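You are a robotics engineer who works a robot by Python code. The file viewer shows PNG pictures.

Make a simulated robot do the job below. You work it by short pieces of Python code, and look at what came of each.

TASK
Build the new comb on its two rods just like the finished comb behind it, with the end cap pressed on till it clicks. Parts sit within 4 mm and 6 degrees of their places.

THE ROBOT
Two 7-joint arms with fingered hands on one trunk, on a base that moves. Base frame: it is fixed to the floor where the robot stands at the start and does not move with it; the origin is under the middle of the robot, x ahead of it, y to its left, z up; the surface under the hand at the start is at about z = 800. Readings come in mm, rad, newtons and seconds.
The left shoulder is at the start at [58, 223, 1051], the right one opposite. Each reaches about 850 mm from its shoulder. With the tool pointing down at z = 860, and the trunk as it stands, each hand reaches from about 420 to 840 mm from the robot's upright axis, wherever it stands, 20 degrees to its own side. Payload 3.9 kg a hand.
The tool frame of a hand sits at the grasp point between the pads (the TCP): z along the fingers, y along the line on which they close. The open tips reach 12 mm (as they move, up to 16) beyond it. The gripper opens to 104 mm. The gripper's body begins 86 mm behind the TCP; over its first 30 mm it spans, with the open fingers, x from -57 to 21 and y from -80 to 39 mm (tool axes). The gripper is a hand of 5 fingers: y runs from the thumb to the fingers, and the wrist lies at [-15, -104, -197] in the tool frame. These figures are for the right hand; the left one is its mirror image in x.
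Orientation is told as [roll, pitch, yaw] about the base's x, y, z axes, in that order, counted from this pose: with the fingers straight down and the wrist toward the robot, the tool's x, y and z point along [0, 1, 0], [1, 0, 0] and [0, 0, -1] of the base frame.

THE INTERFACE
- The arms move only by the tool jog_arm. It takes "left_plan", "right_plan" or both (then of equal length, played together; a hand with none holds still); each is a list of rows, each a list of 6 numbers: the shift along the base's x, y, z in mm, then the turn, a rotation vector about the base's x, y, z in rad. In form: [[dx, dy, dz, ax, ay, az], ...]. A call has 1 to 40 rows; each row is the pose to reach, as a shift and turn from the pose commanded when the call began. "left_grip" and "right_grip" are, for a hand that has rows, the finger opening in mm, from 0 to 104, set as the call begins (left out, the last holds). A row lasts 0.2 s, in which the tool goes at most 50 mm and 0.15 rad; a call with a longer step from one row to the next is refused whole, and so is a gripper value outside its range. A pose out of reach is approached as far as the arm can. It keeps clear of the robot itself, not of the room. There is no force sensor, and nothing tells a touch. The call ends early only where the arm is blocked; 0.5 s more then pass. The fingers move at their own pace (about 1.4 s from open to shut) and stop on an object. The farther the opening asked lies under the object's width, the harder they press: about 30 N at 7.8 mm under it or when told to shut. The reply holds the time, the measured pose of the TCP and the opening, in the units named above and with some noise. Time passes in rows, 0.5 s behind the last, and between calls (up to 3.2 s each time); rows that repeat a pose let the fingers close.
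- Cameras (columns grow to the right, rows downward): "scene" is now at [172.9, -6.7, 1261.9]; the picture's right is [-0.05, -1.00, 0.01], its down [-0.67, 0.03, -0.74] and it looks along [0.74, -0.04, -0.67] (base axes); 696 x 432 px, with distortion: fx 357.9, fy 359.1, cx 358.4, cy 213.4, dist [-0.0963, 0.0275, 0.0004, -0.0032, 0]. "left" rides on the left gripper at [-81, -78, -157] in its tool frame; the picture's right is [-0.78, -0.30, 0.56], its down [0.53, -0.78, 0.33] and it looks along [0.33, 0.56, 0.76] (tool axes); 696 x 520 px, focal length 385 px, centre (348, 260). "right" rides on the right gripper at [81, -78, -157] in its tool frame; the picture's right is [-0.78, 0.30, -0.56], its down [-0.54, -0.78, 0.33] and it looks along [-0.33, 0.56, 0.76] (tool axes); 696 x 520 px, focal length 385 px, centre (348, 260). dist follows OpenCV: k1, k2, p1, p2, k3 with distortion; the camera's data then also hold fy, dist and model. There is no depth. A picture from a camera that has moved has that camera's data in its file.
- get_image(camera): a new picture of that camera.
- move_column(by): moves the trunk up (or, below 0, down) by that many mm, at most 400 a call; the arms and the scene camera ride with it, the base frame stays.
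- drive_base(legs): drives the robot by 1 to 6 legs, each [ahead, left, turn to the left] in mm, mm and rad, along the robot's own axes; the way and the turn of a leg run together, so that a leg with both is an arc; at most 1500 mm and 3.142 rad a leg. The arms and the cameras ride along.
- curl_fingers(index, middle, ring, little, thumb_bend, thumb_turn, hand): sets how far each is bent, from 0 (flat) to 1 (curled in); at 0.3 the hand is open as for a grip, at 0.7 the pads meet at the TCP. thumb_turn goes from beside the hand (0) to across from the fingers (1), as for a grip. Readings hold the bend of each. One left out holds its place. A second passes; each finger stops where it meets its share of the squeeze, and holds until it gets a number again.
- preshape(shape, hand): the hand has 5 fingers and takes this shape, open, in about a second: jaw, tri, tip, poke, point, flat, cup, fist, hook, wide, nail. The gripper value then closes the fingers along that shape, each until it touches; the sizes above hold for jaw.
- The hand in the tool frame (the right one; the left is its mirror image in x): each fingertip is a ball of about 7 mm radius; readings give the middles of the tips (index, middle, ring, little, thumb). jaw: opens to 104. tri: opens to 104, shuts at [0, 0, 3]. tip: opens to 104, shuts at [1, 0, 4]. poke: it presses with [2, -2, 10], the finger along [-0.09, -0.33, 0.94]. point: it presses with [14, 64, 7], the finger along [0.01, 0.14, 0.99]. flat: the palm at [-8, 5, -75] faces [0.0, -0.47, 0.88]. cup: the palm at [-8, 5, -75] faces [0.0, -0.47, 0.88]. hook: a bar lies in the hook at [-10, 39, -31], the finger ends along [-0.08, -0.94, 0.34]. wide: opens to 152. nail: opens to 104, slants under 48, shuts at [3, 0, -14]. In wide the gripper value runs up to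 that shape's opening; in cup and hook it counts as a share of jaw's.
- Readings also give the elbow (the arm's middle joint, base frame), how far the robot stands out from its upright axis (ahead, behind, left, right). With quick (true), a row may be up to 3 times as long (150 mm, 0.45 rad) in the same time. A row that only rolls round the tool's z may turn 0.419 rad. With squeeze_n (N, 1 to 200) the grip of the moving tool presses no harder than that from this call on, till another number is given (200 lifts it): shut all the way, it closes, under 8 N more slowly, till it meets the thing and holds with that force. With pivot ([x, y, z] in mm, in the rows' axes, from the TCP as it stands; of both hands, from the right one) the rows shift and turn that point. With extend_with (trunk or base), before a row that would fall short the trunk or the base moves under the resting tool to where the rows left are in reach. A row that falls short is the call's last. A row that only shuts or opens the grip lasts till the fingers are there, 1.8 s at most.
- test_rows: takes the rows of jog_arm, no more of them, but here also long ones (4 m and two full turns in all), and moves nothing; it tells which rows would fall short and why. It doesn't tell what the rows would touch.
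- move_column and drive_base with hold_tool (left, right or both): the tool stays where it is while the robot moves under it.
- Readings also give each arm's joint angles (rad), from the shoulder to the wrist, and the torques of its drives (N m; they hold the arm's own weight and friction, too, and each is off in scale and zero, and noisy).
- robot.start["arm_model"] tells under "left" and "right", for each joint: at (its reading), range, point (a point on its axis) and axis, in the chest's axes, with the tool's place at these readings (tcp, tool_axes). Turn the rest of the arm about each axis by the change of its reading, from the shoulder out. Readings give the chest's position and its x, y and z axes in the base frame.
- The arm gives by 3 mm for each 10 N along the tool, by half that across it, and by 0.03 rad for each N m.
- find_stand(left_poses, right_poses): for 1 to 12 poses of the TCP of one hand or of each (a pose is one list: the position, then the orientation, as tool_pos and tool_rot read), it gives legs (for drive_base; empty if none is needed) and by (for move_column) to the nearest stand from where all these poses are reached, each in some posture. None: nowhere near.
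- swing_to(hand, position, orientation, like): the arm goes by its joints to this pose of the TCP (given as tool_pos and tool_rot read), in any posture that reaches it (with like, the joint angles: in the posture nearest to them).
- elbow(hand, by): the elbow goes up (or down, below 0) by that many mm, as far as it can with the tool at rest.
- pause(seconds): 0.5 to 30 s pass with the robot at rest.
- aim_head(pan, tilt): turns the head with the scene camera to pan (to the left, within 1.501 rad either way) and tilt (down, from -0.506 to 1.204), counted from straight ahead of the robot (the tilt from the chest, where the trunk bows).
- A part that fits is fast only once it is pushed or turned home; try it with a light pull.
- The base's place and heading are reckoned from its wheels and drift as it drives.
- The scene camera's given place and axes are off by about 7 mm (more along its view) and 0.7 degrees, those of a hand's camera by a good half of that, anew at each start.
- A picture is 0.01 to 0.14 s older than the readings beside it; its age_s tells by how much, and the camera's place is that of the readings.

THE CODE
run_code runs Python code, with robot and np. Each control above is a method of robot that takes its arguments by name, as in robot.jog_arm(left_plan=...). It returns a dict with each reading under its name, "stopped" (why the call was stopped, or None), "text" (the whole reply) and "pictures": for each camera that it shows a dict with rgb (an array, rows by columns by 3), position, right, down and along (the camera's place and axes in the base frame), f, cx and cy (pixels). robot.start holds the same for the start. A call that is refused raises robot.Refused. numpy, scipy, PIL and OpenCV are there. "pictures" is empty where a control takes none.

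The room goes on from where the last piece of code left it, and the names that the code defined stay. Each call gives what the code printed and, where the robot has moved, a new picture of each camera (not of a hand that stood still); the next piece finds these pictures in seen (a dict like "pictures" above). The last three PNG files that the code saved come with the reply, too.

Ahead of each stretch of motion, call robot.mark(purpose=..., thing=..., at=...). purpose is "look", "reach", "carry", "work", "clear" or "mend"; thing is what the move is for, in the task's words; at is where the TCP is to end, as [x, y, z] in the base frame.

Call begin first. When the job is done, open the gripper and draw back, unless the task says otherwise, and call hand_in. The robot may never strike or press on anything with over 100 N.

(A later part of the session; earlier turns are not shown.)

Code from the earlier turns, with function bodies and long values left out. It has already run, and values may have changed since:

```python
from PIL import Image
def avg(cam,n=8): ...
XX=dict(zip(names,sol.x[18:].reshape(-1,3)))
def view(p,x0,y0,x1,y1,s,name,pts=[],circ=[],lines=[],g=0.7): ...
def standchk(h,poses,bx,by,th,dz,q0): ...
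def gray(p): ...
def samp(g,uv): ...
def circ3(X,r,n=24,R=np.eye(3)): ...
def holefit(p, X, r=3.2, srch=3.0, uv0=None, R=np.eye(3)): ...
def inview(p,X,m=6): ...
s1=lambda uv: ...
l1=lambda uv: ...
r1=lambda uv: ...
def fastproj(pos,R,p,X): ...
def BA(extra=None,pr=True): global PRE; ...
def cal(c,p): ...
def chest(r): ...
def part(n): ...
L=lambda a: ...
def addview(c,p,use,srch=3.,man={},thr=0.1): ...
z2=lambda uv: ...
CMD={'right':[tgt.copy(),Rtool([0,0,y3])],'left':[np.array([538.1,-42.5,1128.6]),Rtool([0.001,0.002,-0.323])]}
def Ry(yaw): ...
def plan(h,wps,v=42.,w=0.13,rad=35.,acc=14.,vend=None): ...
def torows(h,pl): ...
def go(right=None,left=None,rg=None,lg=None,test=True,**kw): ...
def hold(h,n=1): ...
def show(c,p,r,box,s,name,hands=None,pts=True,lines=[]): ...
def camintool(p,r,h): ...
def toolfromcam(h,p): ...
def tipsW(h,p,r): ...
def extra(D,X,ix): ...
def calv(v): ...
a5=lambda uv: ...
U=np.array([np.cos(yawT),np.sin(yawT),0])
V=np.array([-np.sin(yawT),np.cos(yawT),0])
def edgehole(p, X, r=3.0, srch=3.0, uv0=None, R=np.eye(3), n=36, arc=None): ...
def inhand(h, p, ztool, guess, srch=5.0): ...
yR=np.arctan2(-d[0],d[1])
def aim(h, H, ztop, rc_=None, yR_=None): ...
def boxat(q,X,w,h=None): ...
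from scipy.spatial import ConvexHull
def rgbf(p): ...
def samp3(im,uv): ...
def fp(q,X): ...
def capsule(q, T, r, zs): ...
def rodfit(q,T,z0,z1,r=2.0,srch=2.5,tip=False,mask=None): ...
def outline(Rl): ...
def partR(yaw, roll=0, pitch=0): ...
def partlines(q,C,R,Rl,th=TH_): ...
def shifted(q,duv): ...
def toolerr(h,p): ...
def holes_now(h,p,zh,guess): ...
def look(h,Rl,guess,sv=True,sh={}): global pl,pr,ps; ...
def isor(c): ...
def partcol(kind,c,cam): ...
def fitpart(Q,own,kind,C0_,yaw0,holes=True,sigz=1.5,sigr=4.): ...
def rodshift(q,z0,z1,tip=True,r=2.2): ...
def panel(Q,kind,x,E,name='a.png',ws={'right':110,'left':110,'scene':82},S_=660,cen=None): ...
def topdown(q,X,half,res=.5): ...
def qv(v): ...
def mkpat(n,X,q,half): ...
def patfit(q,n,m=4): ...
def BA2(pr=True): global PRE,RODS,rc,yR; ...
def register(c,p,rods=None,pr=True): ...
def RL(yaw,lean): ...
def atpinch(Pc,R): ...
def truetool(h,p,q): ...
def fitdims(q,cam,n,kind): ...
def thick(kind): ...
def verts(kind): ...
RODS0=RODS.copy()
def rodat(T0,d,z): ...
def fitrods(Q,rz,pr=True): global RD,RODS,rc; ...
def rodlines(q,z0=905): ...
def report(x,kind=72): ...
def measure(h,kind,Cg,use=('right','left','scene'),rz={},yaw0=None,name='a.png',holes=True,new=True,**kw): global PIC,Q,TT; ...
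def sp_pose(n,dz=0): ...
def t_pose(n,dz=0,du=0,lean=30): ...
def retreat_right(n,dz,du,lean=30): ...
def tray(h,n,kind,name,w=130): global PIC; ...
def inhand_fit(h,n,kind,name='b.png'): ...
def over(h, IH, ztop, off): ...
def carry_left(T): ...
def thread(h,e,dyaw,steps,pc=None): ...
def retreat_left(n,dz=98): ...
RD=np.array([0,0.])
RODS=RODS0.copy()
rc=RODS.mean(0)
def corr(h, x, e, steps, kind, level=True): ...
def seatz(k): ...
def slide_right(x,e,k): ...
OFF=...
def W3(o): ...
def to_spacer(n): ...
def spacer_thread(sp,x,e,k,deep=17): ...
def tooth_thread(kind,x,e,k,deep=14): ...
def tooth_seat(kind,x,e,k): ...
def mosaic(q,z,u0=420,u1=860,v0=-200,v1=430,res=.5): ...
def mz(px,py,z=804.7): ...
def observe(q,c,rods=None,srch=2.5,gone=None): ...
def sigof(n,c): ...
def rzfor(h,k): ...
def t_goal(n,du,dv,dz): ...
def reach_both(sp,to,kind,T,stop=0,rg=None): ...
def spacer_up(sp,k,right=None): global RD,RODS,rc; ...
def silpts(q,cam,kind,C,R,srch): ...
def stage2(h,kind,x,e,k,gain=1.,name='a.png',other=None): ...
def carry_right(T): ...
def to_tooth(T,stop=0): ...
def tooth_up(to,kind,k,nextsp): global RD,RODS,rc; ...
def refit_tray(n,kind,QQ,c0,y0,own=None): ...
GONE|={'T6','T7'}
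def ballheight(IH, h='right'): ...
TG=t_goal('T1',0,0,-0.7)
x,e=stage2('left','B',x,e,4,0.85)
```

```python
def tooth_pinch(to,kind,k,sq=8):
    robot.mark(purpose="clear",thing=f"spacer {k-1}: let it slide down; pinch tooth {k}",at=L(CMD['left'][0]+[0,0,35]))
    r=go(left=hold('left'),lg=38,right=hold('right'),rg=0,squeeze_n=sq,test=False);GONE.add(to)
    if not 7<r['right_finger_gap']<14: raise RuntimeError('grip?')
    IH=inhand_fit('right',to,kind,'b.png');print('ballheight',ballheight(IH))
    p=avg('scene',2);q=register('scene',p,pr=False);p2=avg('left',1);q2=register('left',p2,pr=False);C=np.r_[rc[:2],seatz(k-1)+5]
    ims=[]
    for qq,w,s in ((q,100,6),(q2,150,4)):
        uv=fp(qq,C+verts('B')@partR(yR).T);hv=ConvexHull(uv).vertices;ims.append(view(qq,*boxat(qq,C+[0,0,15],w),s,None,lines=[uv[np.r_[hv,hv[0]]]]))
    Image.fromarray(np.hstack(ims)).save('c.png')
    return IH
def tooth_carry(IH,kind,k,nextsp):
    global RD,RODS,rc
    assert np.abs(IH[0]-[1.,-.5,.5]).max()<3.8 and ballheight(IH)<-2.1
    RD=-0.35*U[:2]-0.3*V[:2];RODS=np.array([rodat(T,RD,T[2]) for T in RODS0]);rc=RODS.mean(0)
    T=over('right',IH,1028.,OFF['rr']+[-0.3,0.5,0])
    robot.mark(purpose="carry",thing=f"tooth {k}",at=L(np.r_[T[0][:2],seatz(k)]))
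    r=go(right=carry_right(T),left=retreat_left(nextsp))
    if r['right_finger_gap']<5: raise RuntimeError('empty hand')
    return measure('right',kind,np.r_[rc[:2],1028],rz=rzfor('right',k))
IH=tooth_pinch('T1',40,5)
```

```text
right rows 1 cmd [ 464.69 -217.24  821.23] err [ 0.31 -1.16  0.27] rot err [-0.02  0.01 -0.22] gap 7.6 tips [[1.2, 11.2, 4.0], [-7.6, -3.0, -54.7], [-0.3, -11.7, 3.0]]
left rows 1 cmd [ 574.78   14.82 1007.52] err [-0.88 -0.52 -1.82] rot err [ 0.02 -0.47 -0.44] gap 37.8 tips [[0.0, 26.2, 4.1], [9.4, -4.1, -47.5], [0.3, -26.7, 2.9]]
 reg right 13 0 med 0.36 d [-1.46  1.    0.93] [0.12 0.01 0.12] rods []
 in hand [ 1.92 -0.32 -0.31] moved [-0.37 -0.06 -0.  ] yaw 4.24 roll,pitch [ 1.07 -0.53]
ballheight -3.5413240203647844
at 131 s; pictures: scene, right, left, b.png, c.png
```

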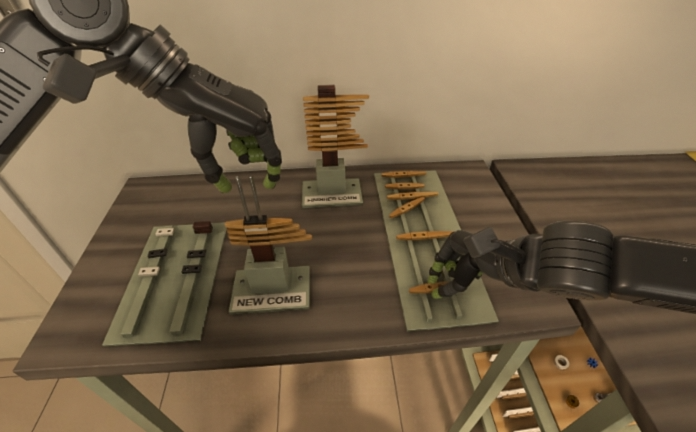

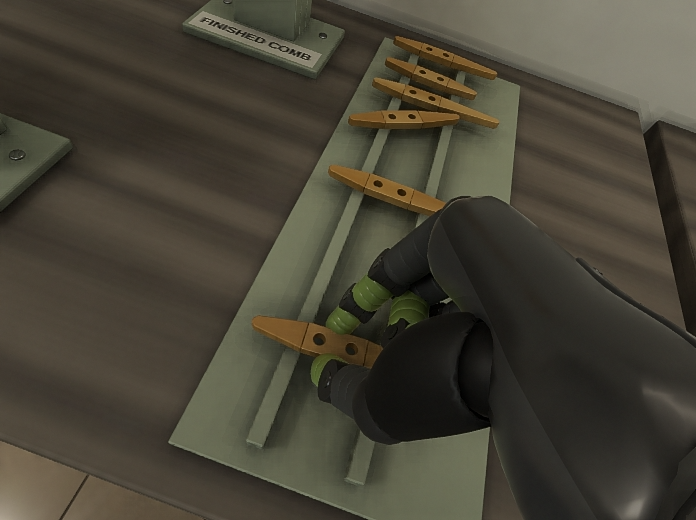

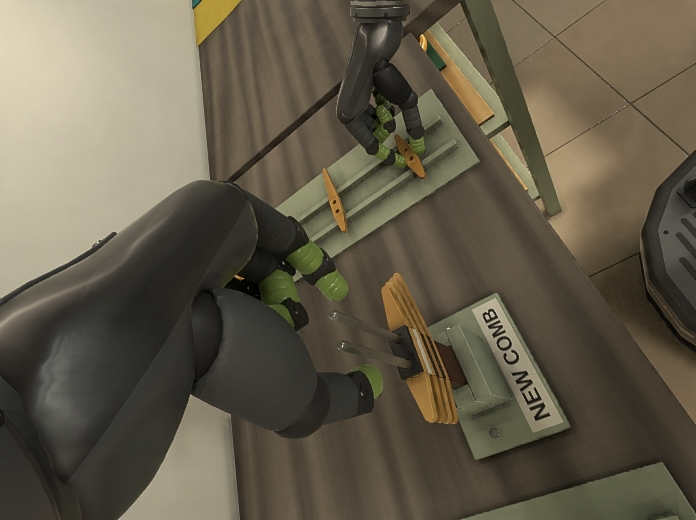

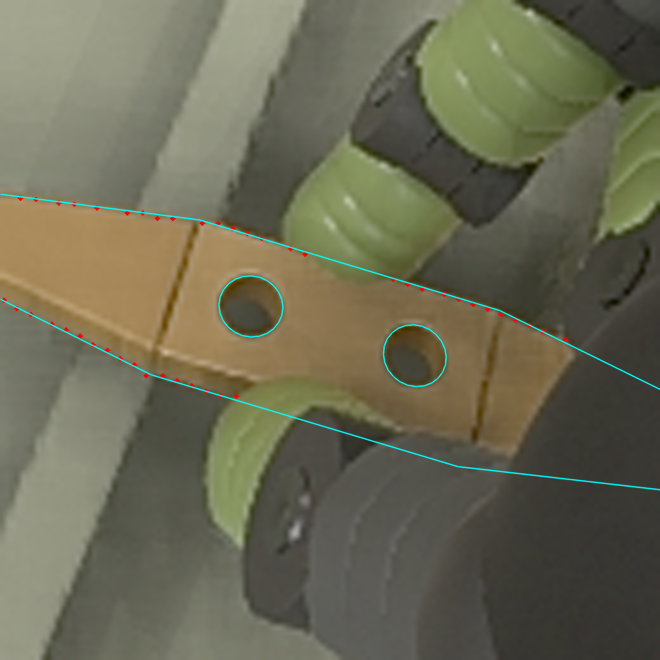

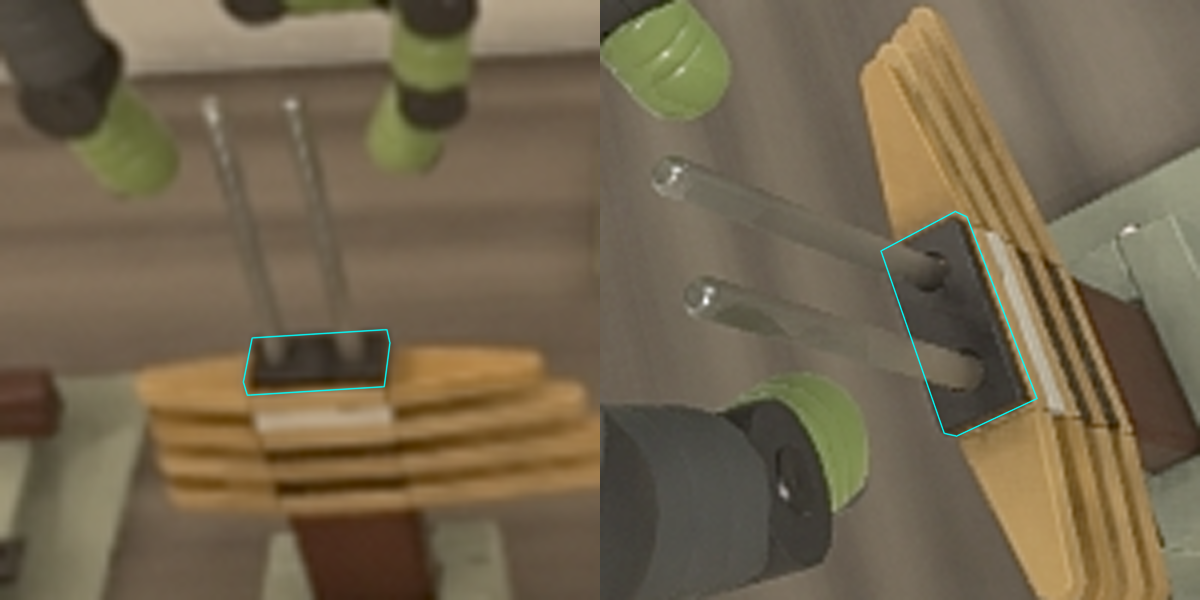

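```python
x,e=tooth_carry(IH,40,5,'W2')
x,e=stage2('right',40,x,e,5,0.85)
print(e)
```

```text
right rows 12 cmd [ 573.24   13.91 1027.21] err [ 0.26 -0.61 -0.31] rot err [0.18 0.06 0.03] gap 7.9 tips [[1.2, 11.2, 4.0], [-8.0, -2.4, -58.3], [0.0, -12.6, 2.9]]
left rows 12 cmd [660.03 198.16 919.91] err [-1.23 -2.46 -0.21] rot err [-0.52 -0.14 -0.2 ] gap 37.8 tips [[0.0, 26.2, 4.1], [8.7, -4.4, -47.3], [0.3, -26.7, 2.9]]
 reg right 10 0 med 0.39 d [0.22 0.25 0.57] [ 0.05  0.24 -0.02] rods []
 reg left 20 0 med 0.36 d [ 0.33 -0.41  0.61] [-0.05  0.03 -0.08] rods []
 reg scene 25 0 med 0.16 d [ 0.03  0.01 -0.14] [-0.   -0.02 -0.02] rods []
 rods moved u 0.02 v -0.49 {'right': [], 'left': [-0.9, 0.1], 'scene': [-0.2, 0.1, 0.4, -0.6]}
 part: underside off u 0.49 v 0.77 z 1022.6, top z 1028.6, yaw -1.06 roll -0.7 pitch -1.3 grow [-0.1   0.   -0.17]
 tool true-cmd uvz [1.97 0.11 0.11] part in tool [ 2.25 -0.33 -0.34] {'right': 115, 'left': 0, 'scene': 51}
right rows 3 cmd [ 572.74   13.45 1024.09] err [1.06 0.45 1.51] rot err [-0.02  0.19 -0.12] gap 7.9 tips [[1.2, 11.2, 4.0], [-8.0, -2.4, -58.3], [0.0, -12.6, 2.9]]
 reg right 11 0 med 0.15 d [-0.41  0.25  0.9 ] [ 0.04 -0.01  0.04] rods []
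 reg left 20 0 med 0.37 d [ 0.33 -0.41  0.61] [-0.05  0.03 -0.09] rods []
 reg scene 25 0 med 0.16 d [ 0.08  0.02 -0.13] [-0.01 -0.01 -0.02] rods []
 rods moved u -0.50 v -0.55 {'right': [], 'left': [0.2, -0.6], 'scene': [-2.1, -2.5, -0.0, 0.3]}
 part: underside off u 1.24 v -0.10 z 1019.8, top z 1025.8, yaw -0.84 roll -0.2 pitch 0.6 grow [-0.19  0.   -0.04]
 tool true-cmd uvz [ 2.72 -0.16  0.32] part in tool [ 2.4  -0.44 -0.46] {'right': 111, 'left': 0, 'scene': 48}
[ 1.16 -0.45  0.  ]
at 135 s; pictures: scene, right, left, a.png
```

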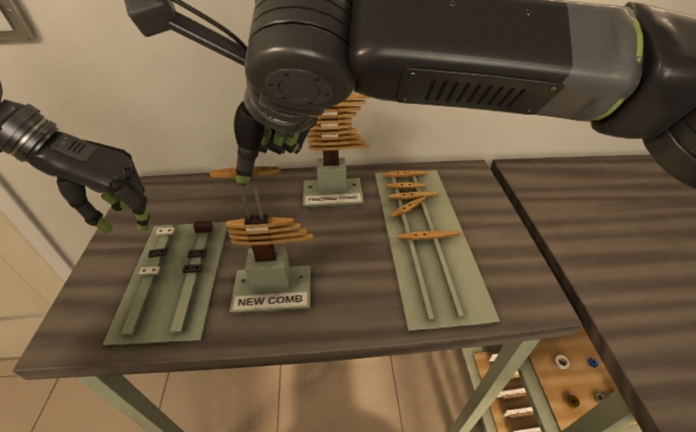

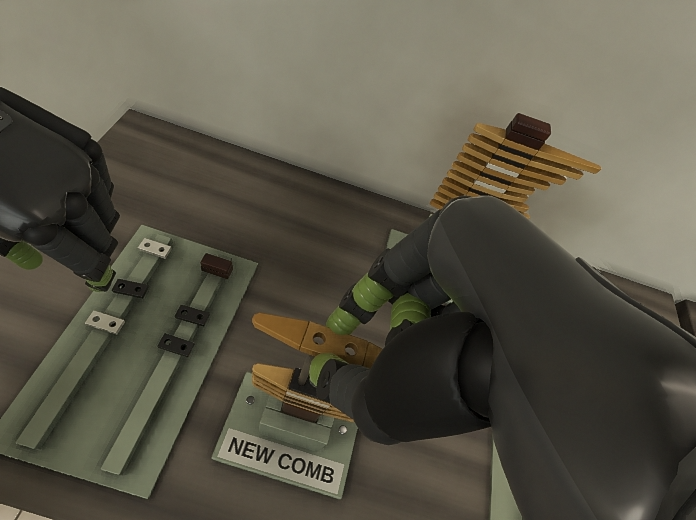

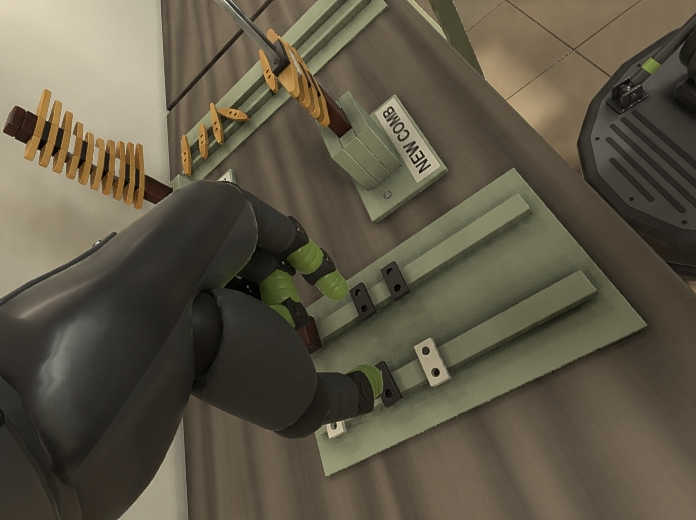

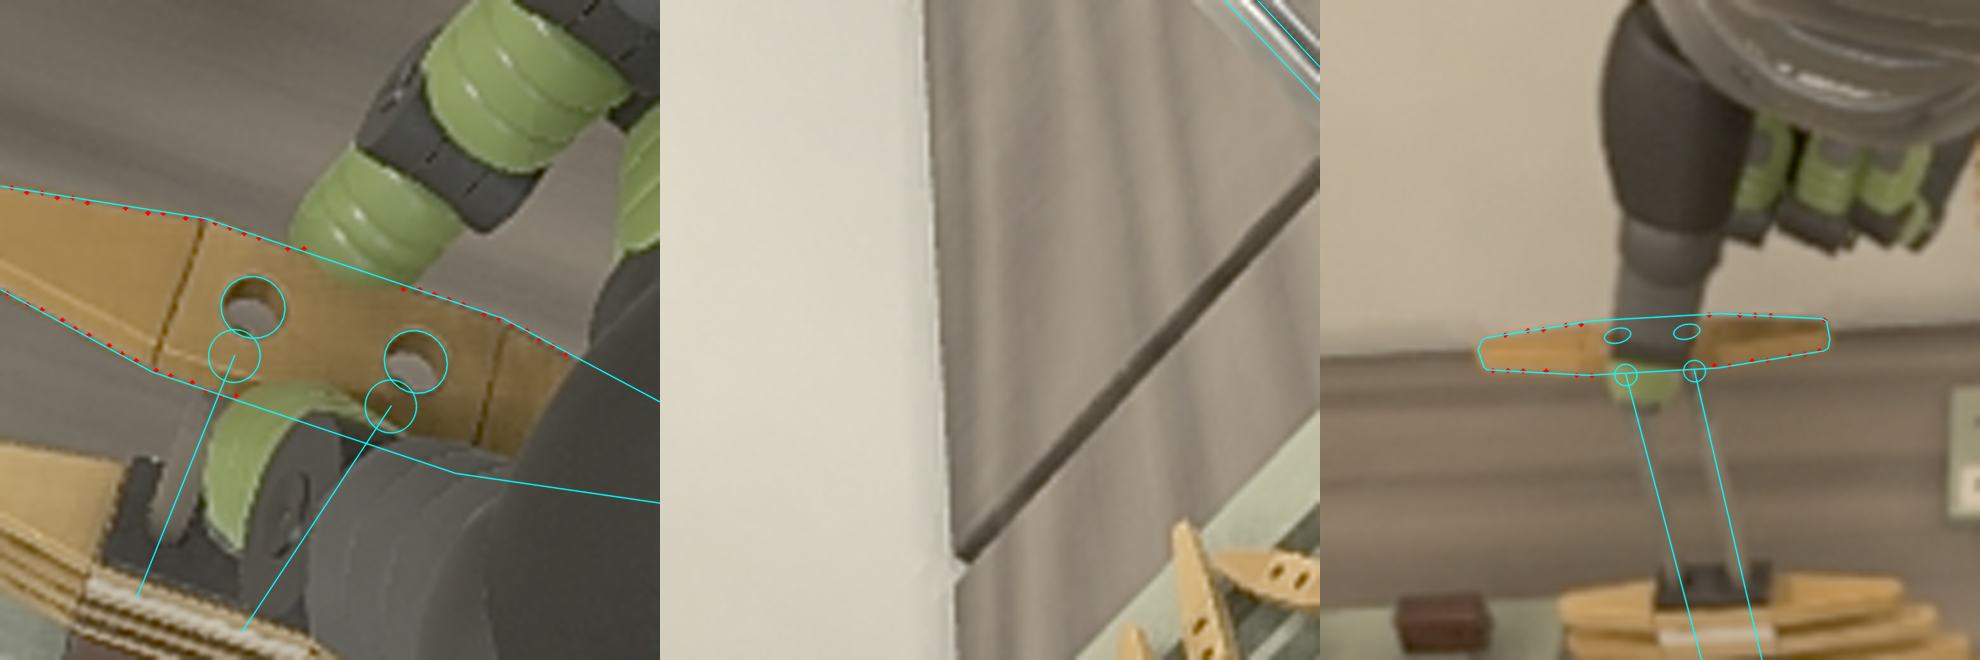

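```python
ok,x,e=tooth_thread(40,x,e*1.15,5)
if ok: x,e=tooth_seat(40,x,e,5)
```

```text
right rows 7 cmd [ 571.81   13.72 1010.07] err [-0.01 -1.72  0.33] rot err [-0.2   0.28  0.13] gap 7.5 tips [[1.2, 11.2, 4.0], [-8.0, -2.4, -58.3], [1.2, -13.3, 3.2]]
 reg right 14 0 med 0.33 d [ 0.33 -0.41  0.28] [ 0.27  0.06 -0.03] rods []
 reg left 20 0 med 0.37 d [ 0.33 -0.44  0.49] [-0.06  0.04 -0.08] rods []
 reg scene 25 0 med 0.15 d [ 0.06  0.02 -0.14] [-0.01 -0.01 -0.02] rods []
 rods moved u 0.14 v -0.09 {'right': [], 'left': [-3.0, -2.7, 0.3, 0.0], 'scene': [0.1, 0.1]}
 part: underside off u -2.35 v -0.15 z 1005.7, top z 1011.2, yaw 1.02 roll 23.9 pitch -0.8 grow [-0.08  0.05  0.35]
 tool true-cmd uvz [ 1.03 -0.43 -0.19] part in tool [ 3.01  1.73 -0.13] {'right': 82, 'left': 5, 'scene': 22}
threaded False
at 137 s; pictures: scene, right, b.png
```

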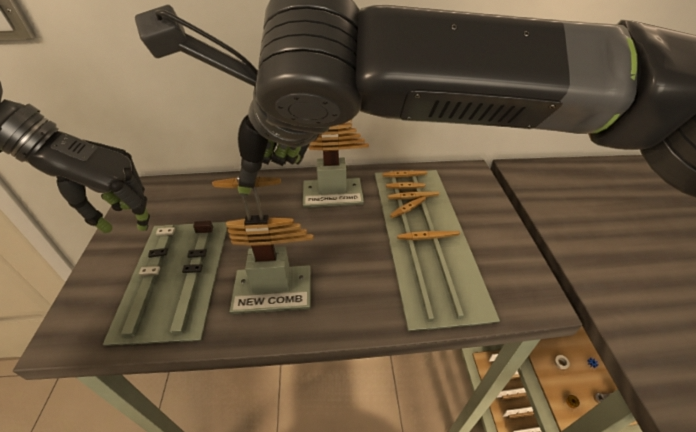

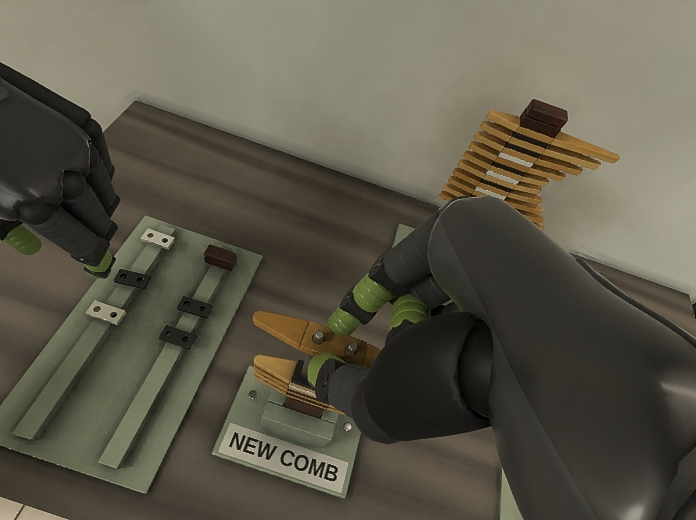

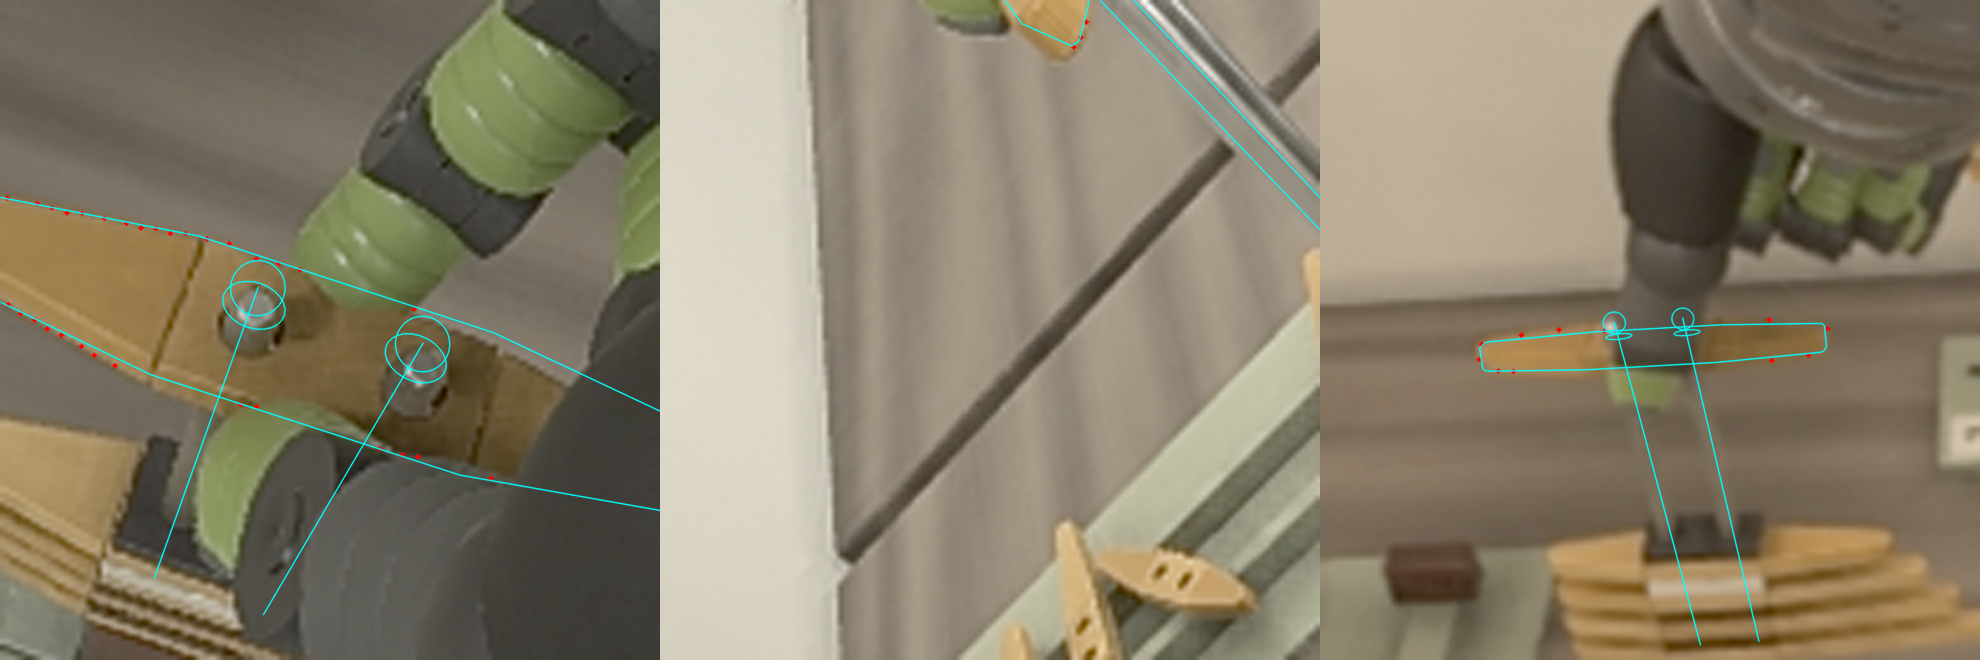

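```python
RD=-1.5*U[:2]-0.3*V[:2];RODS=np.array([rodat(T,RD,T[2]) for T in RODS0]);rc=RODS.mean(0)
x,e=measure('right',40,np.r_[rc[:2],1011.5],rz={'left':(965,995),'scene':(962,995)},holes=False,name='b.png',new=False,sigr=1.5)
```

```text
 reg right 14 0 med 0.33 d [ 0.33 -0.41  0.28] [ 0.27  0.06 -0.03] rods []
 reg left 20 0 med 0.37 d [ 0.33 -0.44  0.49] [-0.06  0.04 -0.08] rods []
 reg scene 25 0 med 0.15 d [ 0.06  0.02 -0.14] [-0.01 -0.01 -0.02] rods []
 rods moved u -3.02 v -0.75 {'right': [], 'left': [-0.1, -0.4, 0.1, 0.4], 'scene': [0.0, -0.0]}
 part: underside off u 0.18 v 0.31 z 1006.4, top z 1012.4, yaw -2.10 roll 1.2 pitch 0.9 grow [-0.34  0.03 -0.06]
 tool true-cmd uvz [ 1.03 -0.43 -0.19] part in tool [ 3.35 -1.04 -1.26] {'right': 107, 'left': 6, 'scene': 50}
at 137 s; pictures: b.png
```

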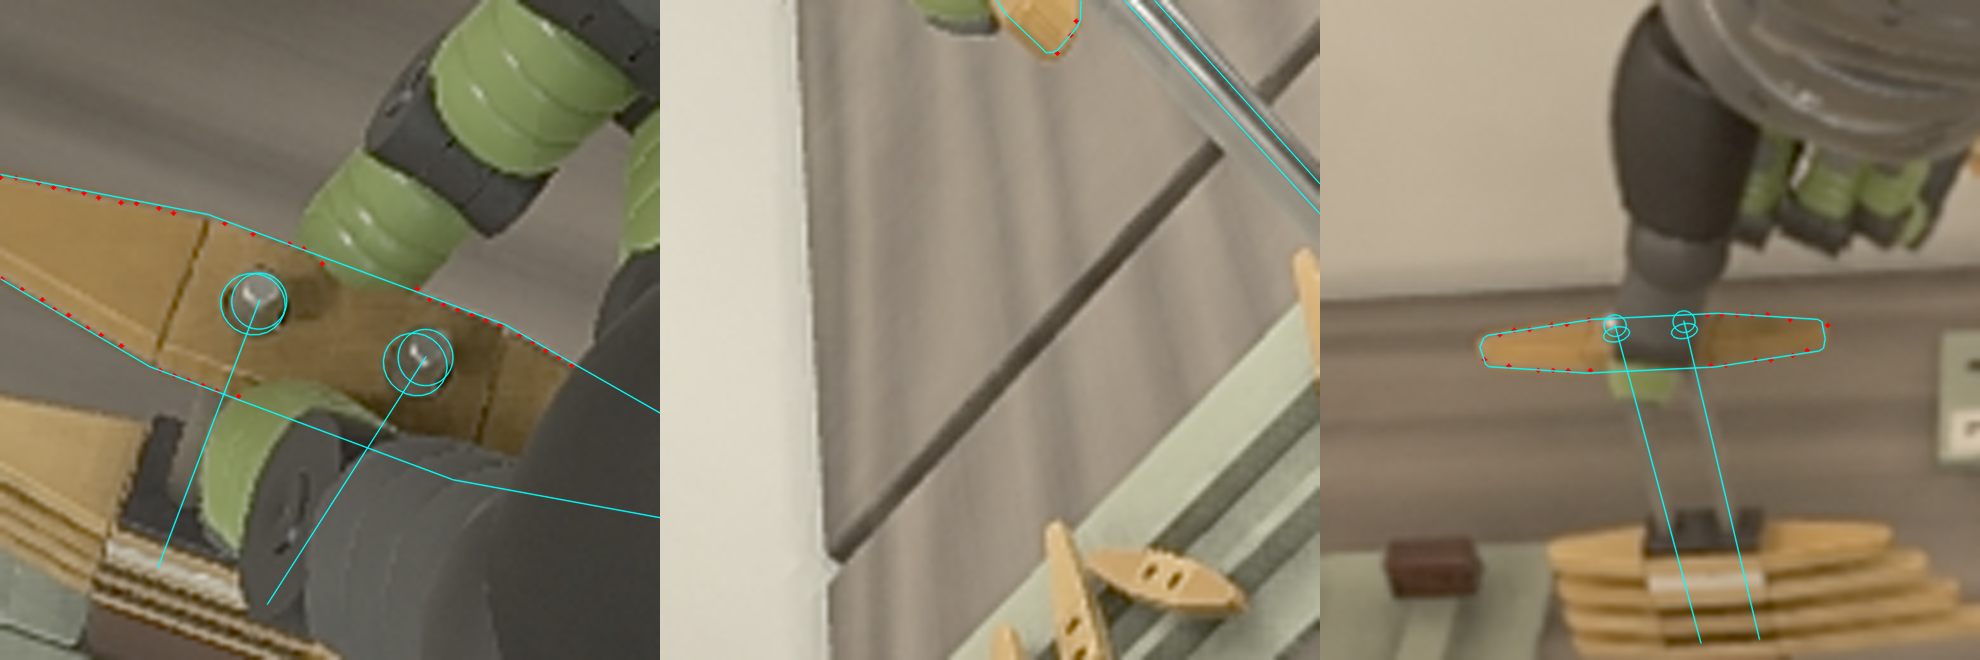

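```python
def tooth_seat(kind,x,e,k,rest=(-0.35,-0.3)):
    global RD,RODS,rc
    P,R=CMD['right'];dz=x[2]-seatz(k)+0.1;f=min(1,dz/60)
    RDr=rest[0]*U[:2]+rest[1]*V[:2];pull=np.r_[RD-RDr,0]*0.85+0.5*e
    P1=P-pull-[0,0,min(12,dz*.5)];P2=P-[0,0,dz]-pull+f*(0.4*U-1.3*V)
    robot.mark(purpose="work",thing=f"slide tooth {k} down the rods",at=L(P2))
    go(right=plan('right',[(P1,R),(P2,R)],v=16,acc=5,rad=6),test=False)
    robot.mark(purpose="clear",thing=f"tooth {k}",at=L(CMD['right'][0]+[0,0,22]))
    go(right=hold('right'),rg=19,test=False)
    RD=RDr;RODS=np.array([rodat(T,RD,T[2]) for T in RODS0]);rc=RODS.mean(0)
    z0=seatz(k)+12
    return measure('right',kind,np.r_[rc[:2],seatz(k)],rz={'right':(z0+15,1012),'left':(z0,1010),'scene':(z0+15,1010)} if z0<975 else {},holes=False,name='c.png',sigr=2)
x,e=tooth_seat(40,x,e,5)
```

```text
right rows 6 cmd [573.99  12.02 952.37] err [-1.29 -1.12 -0.67] rot err [-0.2   0.28  0.13] gap 11.2 tips [[1.3, 8.2, 3.0], [-8.0, -2.4, -58.3], [0.8, -10.2, 2.0]]
right rows 1 cmd [573.99  12.02 952.37] err [-1.29 -1.22 -0.17] rot err [-0.2   0.28  0.13] gap 18.8 tips [[-0.1, 16.2, 4.4], [-8.1, -3.2, -51.4], [-0.6, -17.3, 3.3]]
 reg right 19 0 med 0.41 d [ 0.37  0.44 -0.33] [-0.    0.03  0.03] rods []
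 reg left 20 0 med 0.39 d [ 0.38 -0.49  0.62] [-0.06  0.02 -0.08] rods []
 reg scene 21 0 med 0.26 d [ 0.12 -0.04 -0.28] [ 0.01 -0.02 -0.03] rods []
 rods moved u -0.34 v -0.01 {'right': [0.1, -0.0, 0.3, -0.4], 'left': [0.3, 0.1, -0.7, -1.1], 'scene': [-2.3, -2.6, 2.2, 1.0]}
 part: underside off u -0.06 v 0.44 z 947.4, top z 953.4, yaw 1.33 roll 0.7 pitch -1.5 grow [-0.16  0.72  0.06]
 tool true-cmd uvz [ 0.32 -1.05 -0.1 ] part in tool [ 4.83 -0.63  0.92] {'right': 94, 'left': 15, 'scene': 18}
at 141 s; pictures: scene, right, c.png
```

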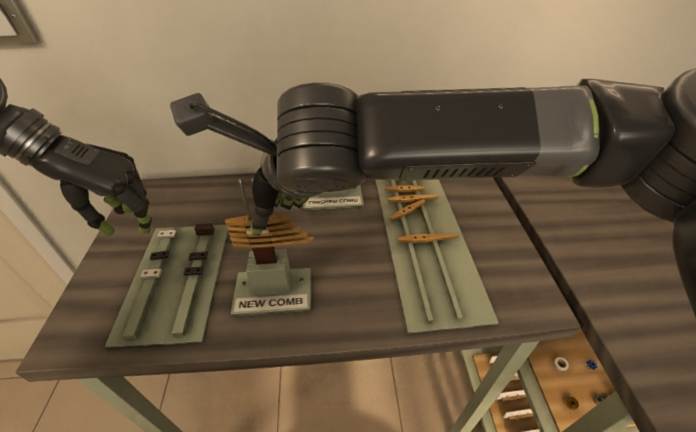

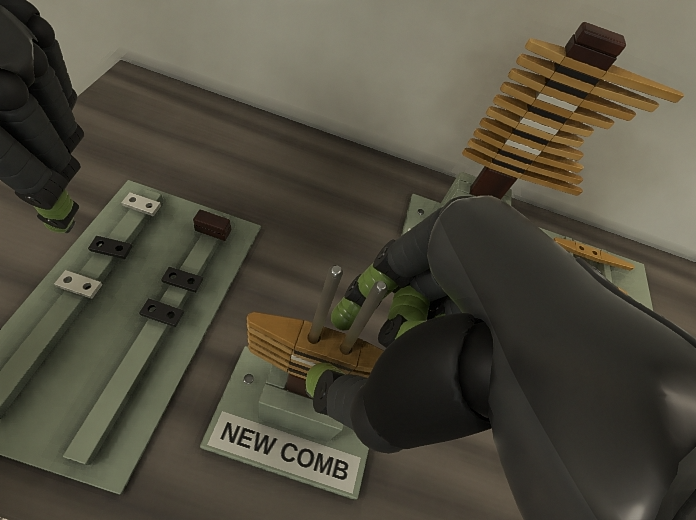

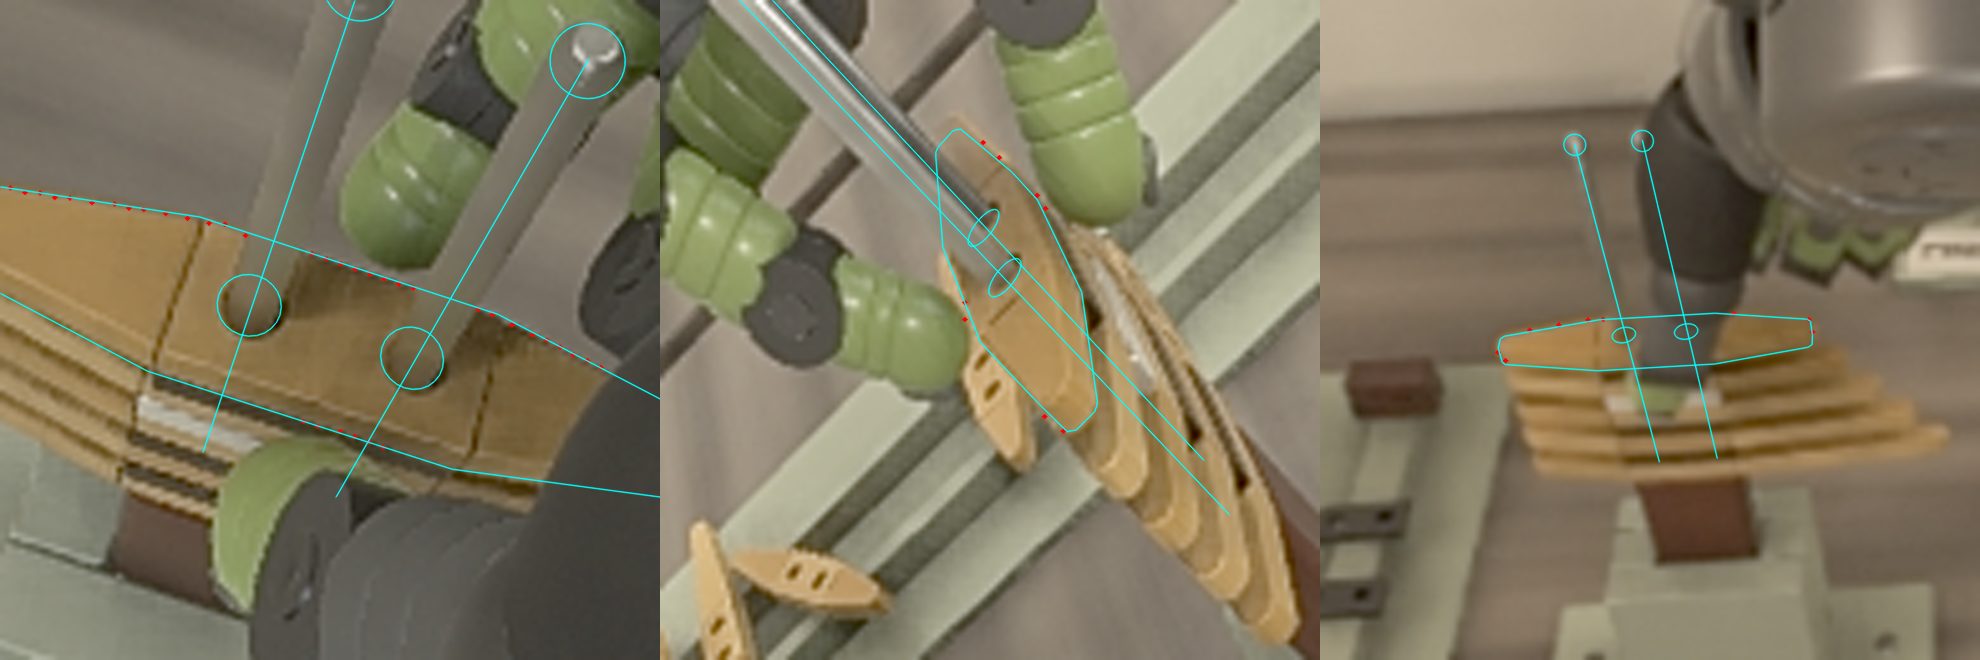

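```python
OFF['rt']=np.array([0.4,-0.2,-0.1])
TG=t_goal('T8',0.8,0,-0.6)
etl,etr=reach_both('W2','T8',40,TG,stop=12)
```

```text
right rows 13 cmd [ 706.2  -290.    833.12] err [-1.1  -0.4   1.68] rot err [0.26 0.27 0.09] gap 19.7 tips [[0.5, 16.8, 3.7], [-8.3, -4.0, -47.3], [-0.6, -17.3, 3.3]]
left rows 13 cmd [660.43 199.91 821.91] err [-1.23 -1.91 -1.71] rot err [-0.52 -0.14 -0.2 ] gap 37.8 tips [[0.0, 26.2, 4.1], [8.7, -4.4, -47.3], [0.3, -26.7, 2.9]]
 reg left 17 0 med 0.40 d [-0.49 -0.17 -1.37] [ 0.12  0.05 -0.01] rods []
  left tool true-cmd uvz [-0.36 -2.26 -1.06] part mid in tool [ 0.35 -0.93  2.14]
 reg right 5 0 med 0.12 d [-0.69  1.51 -0.32] [-0.02 -0.09  0.01] rods []
  right tool true-cmd uvz [-1.33  0.31  1.1 ] part mid in tool [-5.48  0.68 14.51]
at 144 s; pictures: scene, right, left, c.png
```

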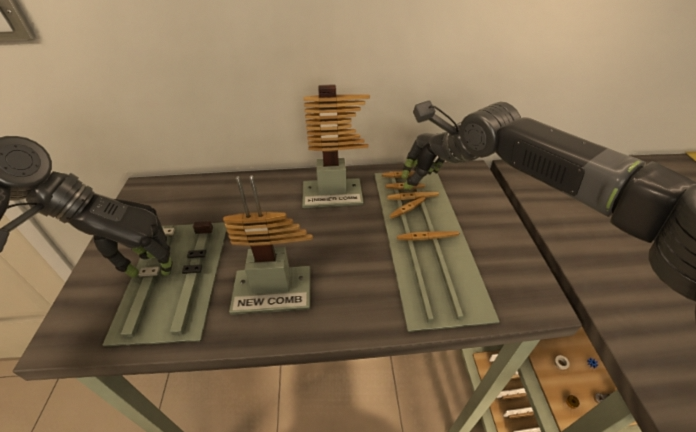

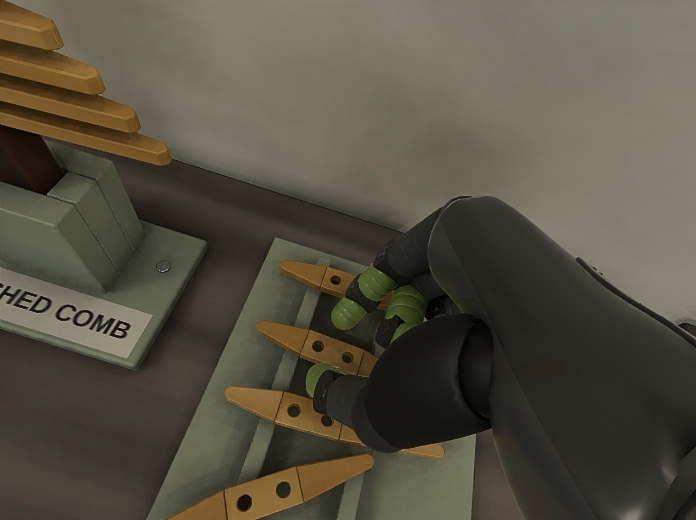

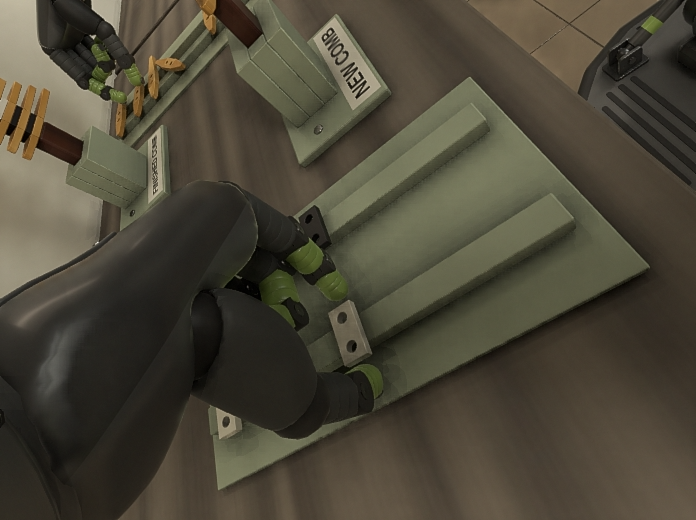

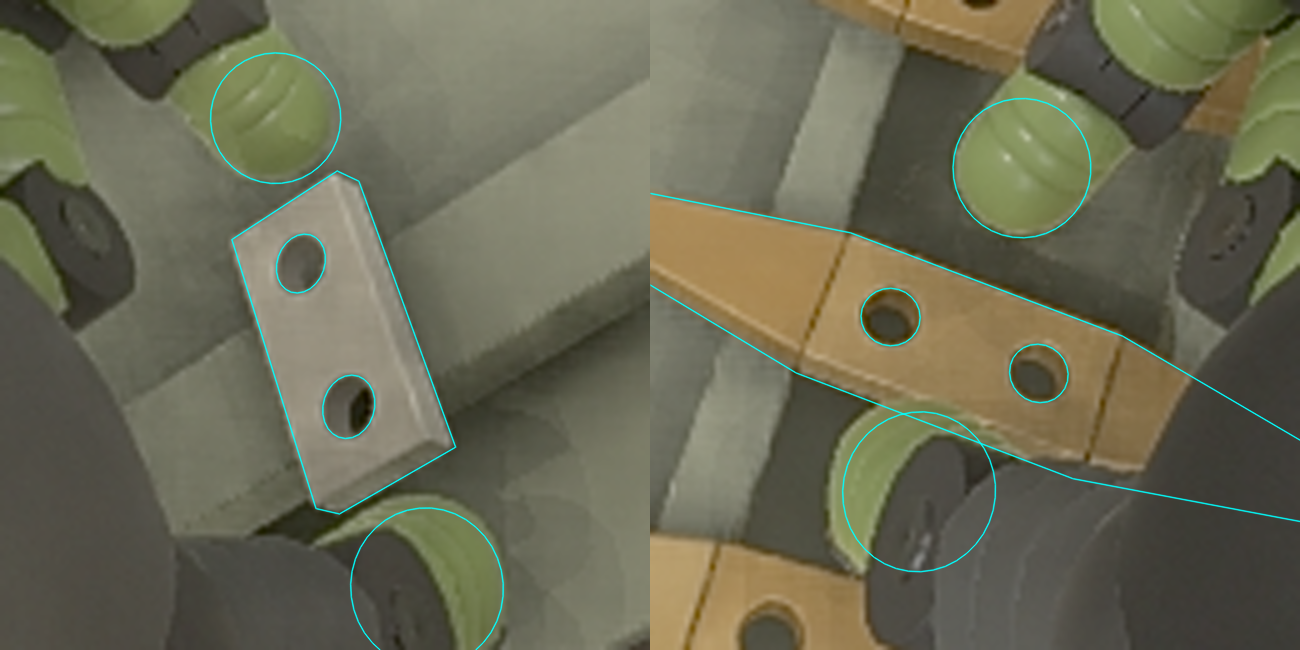

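```python
pr_=avg('right',3);qr=register('right',pr_);ps=avg('scene',3);qs=register('scene',ps)
ims=[]
for n,kind in (('T6',48),('T7',64),('T8',40)):
    c,y=part(n);old={k:XX[k].copy() for k in (n+'a',n+'b')}
    xx,E=refit_tray(n,kind,{'right':qr,'scene':qs},c,y,own='right' if n!='T7' else None)
    if n=='T8':XX.update(old)
ln=[]
for n,kind in (('T6',48),('T7',64),('T8',40),('T9',56)):
    c,y=part(n);uv=fp(qr,c+verts(kind)@partR(y).T);hv=ConvexHull(uv).vertices;ln+=[uv[np.r_[hv,hv[0]]]]+[fp(qr,np.vstack([circ3(XX[n+s],3)]*2)[:25]) for s in 'ab']
view(qr,150,240,480,520,4,'a.png',lines=ln);
```

```text
reg right 5 0 med 0.12 d [-0.69  1.52 -0.32] [-0.02 -0.09  0.01] rods []
 reg scene 17 0 med 0.16 d [ 0.06 -0.05 -0.04] [-0.01 -0.01 -0.02] rods []
T6 691.7 -67.7 821.8 yaw 31.2 [-0.41  3.59]
T7 726.9 -76.9 821.9 yaw 1.8 [-0.72  0.17]
T8 758.6 -78.6 821.7 yaw -1.8 [-2.67 -3.83]
at 144 s; pictures: a.png
```

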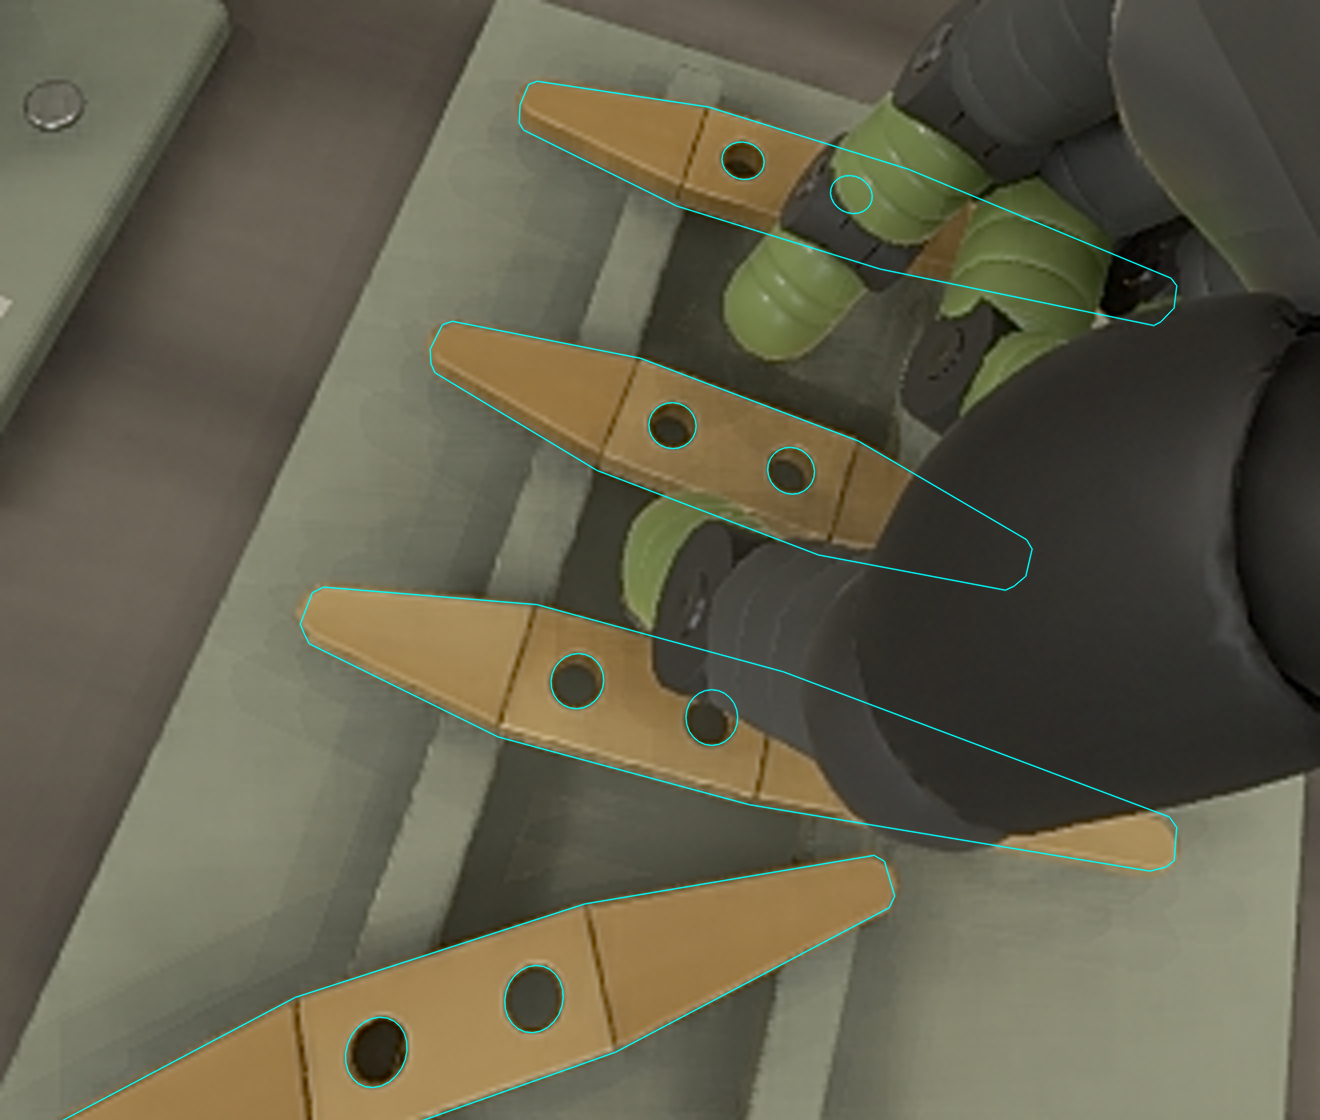

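```python
def spacer_up(sp,k,right=None,rg=None):
    global RD,RODS,rc
    r=go(left=hold('left'),lg=0,right=hold('right') if rg else None,rg=rg,squeeze_n=8,test=False);GONE.add(sp)
    assert 23<r['left_finger_gap']<30
    IH=inhand_fit('left',sp,sp[0],None);assert np.abs(IH[0]-[0,0,.7]).max()<3.5
    RD=-0.35*U[:2]-0.3*V[:2];RODS=np.array([rodat(T,RD,T[2]) for T in RODS0]);rc=RODS.mean(0)
    T=over('left',IH,1026.,OFF['lr']+[0.4,-0.2,0.3])
    robot.mark(purpose="carry",thing=f"spacer {k} ({'dark' if sp[0]=='B' else 'white'})",at=L(T[0]-[0,0,19]))
    r=go(left=carry_left(T),right=right() if callable(right) else right)
    return measure('left',sp[0],np.r_[rc[:2],1026],use=('left','scene'),rz=rzfor('left',k),sigr=2)
OFF['rt']=np.array([-0.8,0.1,0.6]);TG=t_goal('T8',0.7,0,-0.7)
x,e=spacer_up('W2',5,right=lambda:plan('right',[(TG[0]+[0,0,9],TG[1]),TG],v=3,acc=2,rad=3),rg=15.8)
etr,i2,qr=tray('right','T8',40,'c.png',w=170)
```

```text
right rows 1 cmd [ 706.2  -290.    833.12] err [-1.2  -0.3   1.88] rot err [0.26 0.27 0.09] gap 13.9 tips [[0.4, 15.4, 4.1], [-8.3, -4.0, -47.3], [0.1, -16.5, 2.9]]
left rows 1 cmd [660.43 199.91 821.91] err [-1.33 -2.01 -1.61] rot err [-0.52 -0.14 -0.2 ] gap 27.6 tips [[0.2, 19.4, 3.9], [9.6, -4.2, -53.2], [-0.1, -19.5, 3.2]]
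 reg left 18 0 med 0.56 d [-0.39 -0.32 -1.31] [ 0.1   0.04 -0.01] rods []
 in hand [ 0.79  0.77 -0.39] moved [ 0.35 -1.91  0.01] yaw -0.37 roll,pitch [-2.31 -0.22]
right rows 11 cmd [ 707.18 -290.6   820.32] err [-0.48 -0.4  -0.62] rot err [0.26 0.27 0.09] gap 13.9 tips [[0.4, 15.4, 4.1], [-8.3, -4.0, -47.3], [0.1, -16.5, 2.9]]
left rows 11 cmd [ 574.74   16.85 1027.01] err [-1.24  0.25  1.89] rot err [-0.25  0.16 -0.3 ] gap 27.5 tips [[0.2, 19.4, 3.9], [8.4, -3.5, -58.2], [-0.1, -19.5, 3.2]]
 reg left 9 0 med 0.32 d [ 0.73 -0.15  0.31] [ 0.02  0.05 -0.1 ] rods []
 reg scene 19 0 med 0.31 d [ 0.03 -0.08 -0.14] [-0.01 -0.01 -0.02] rods []
 rods moved u 0.12 v 0.20 {'left': [0.1, 0.0, 0.1, -0.2], 'scene': [-0.1, -0.0, 0.1, -0.0]}
 part: underside off u -0.64 v 0.68 z 1023.2, top z 1028.2, yaw 0.83 roll -3.2 pitch -0.3 grow [-0.16 -0.43]
 tool true-cmd uvz [-0.83 -0.11  0.17] part in tool [ 0.78  0.41 -0.98] {'left': 68, 'scene': 19}
 reg right 5 0 med 0.13 d [-0.52 -0.16 -0.25] [ 0.11 -0.08  0.02] rods []
  right tool true-cmd uvz [-1.25 -0.48 -0.77] part mid in tool [ 1.68 -0.68  1.67]
at 149 s; pictures: scene, right, left, a.png, c.png
```

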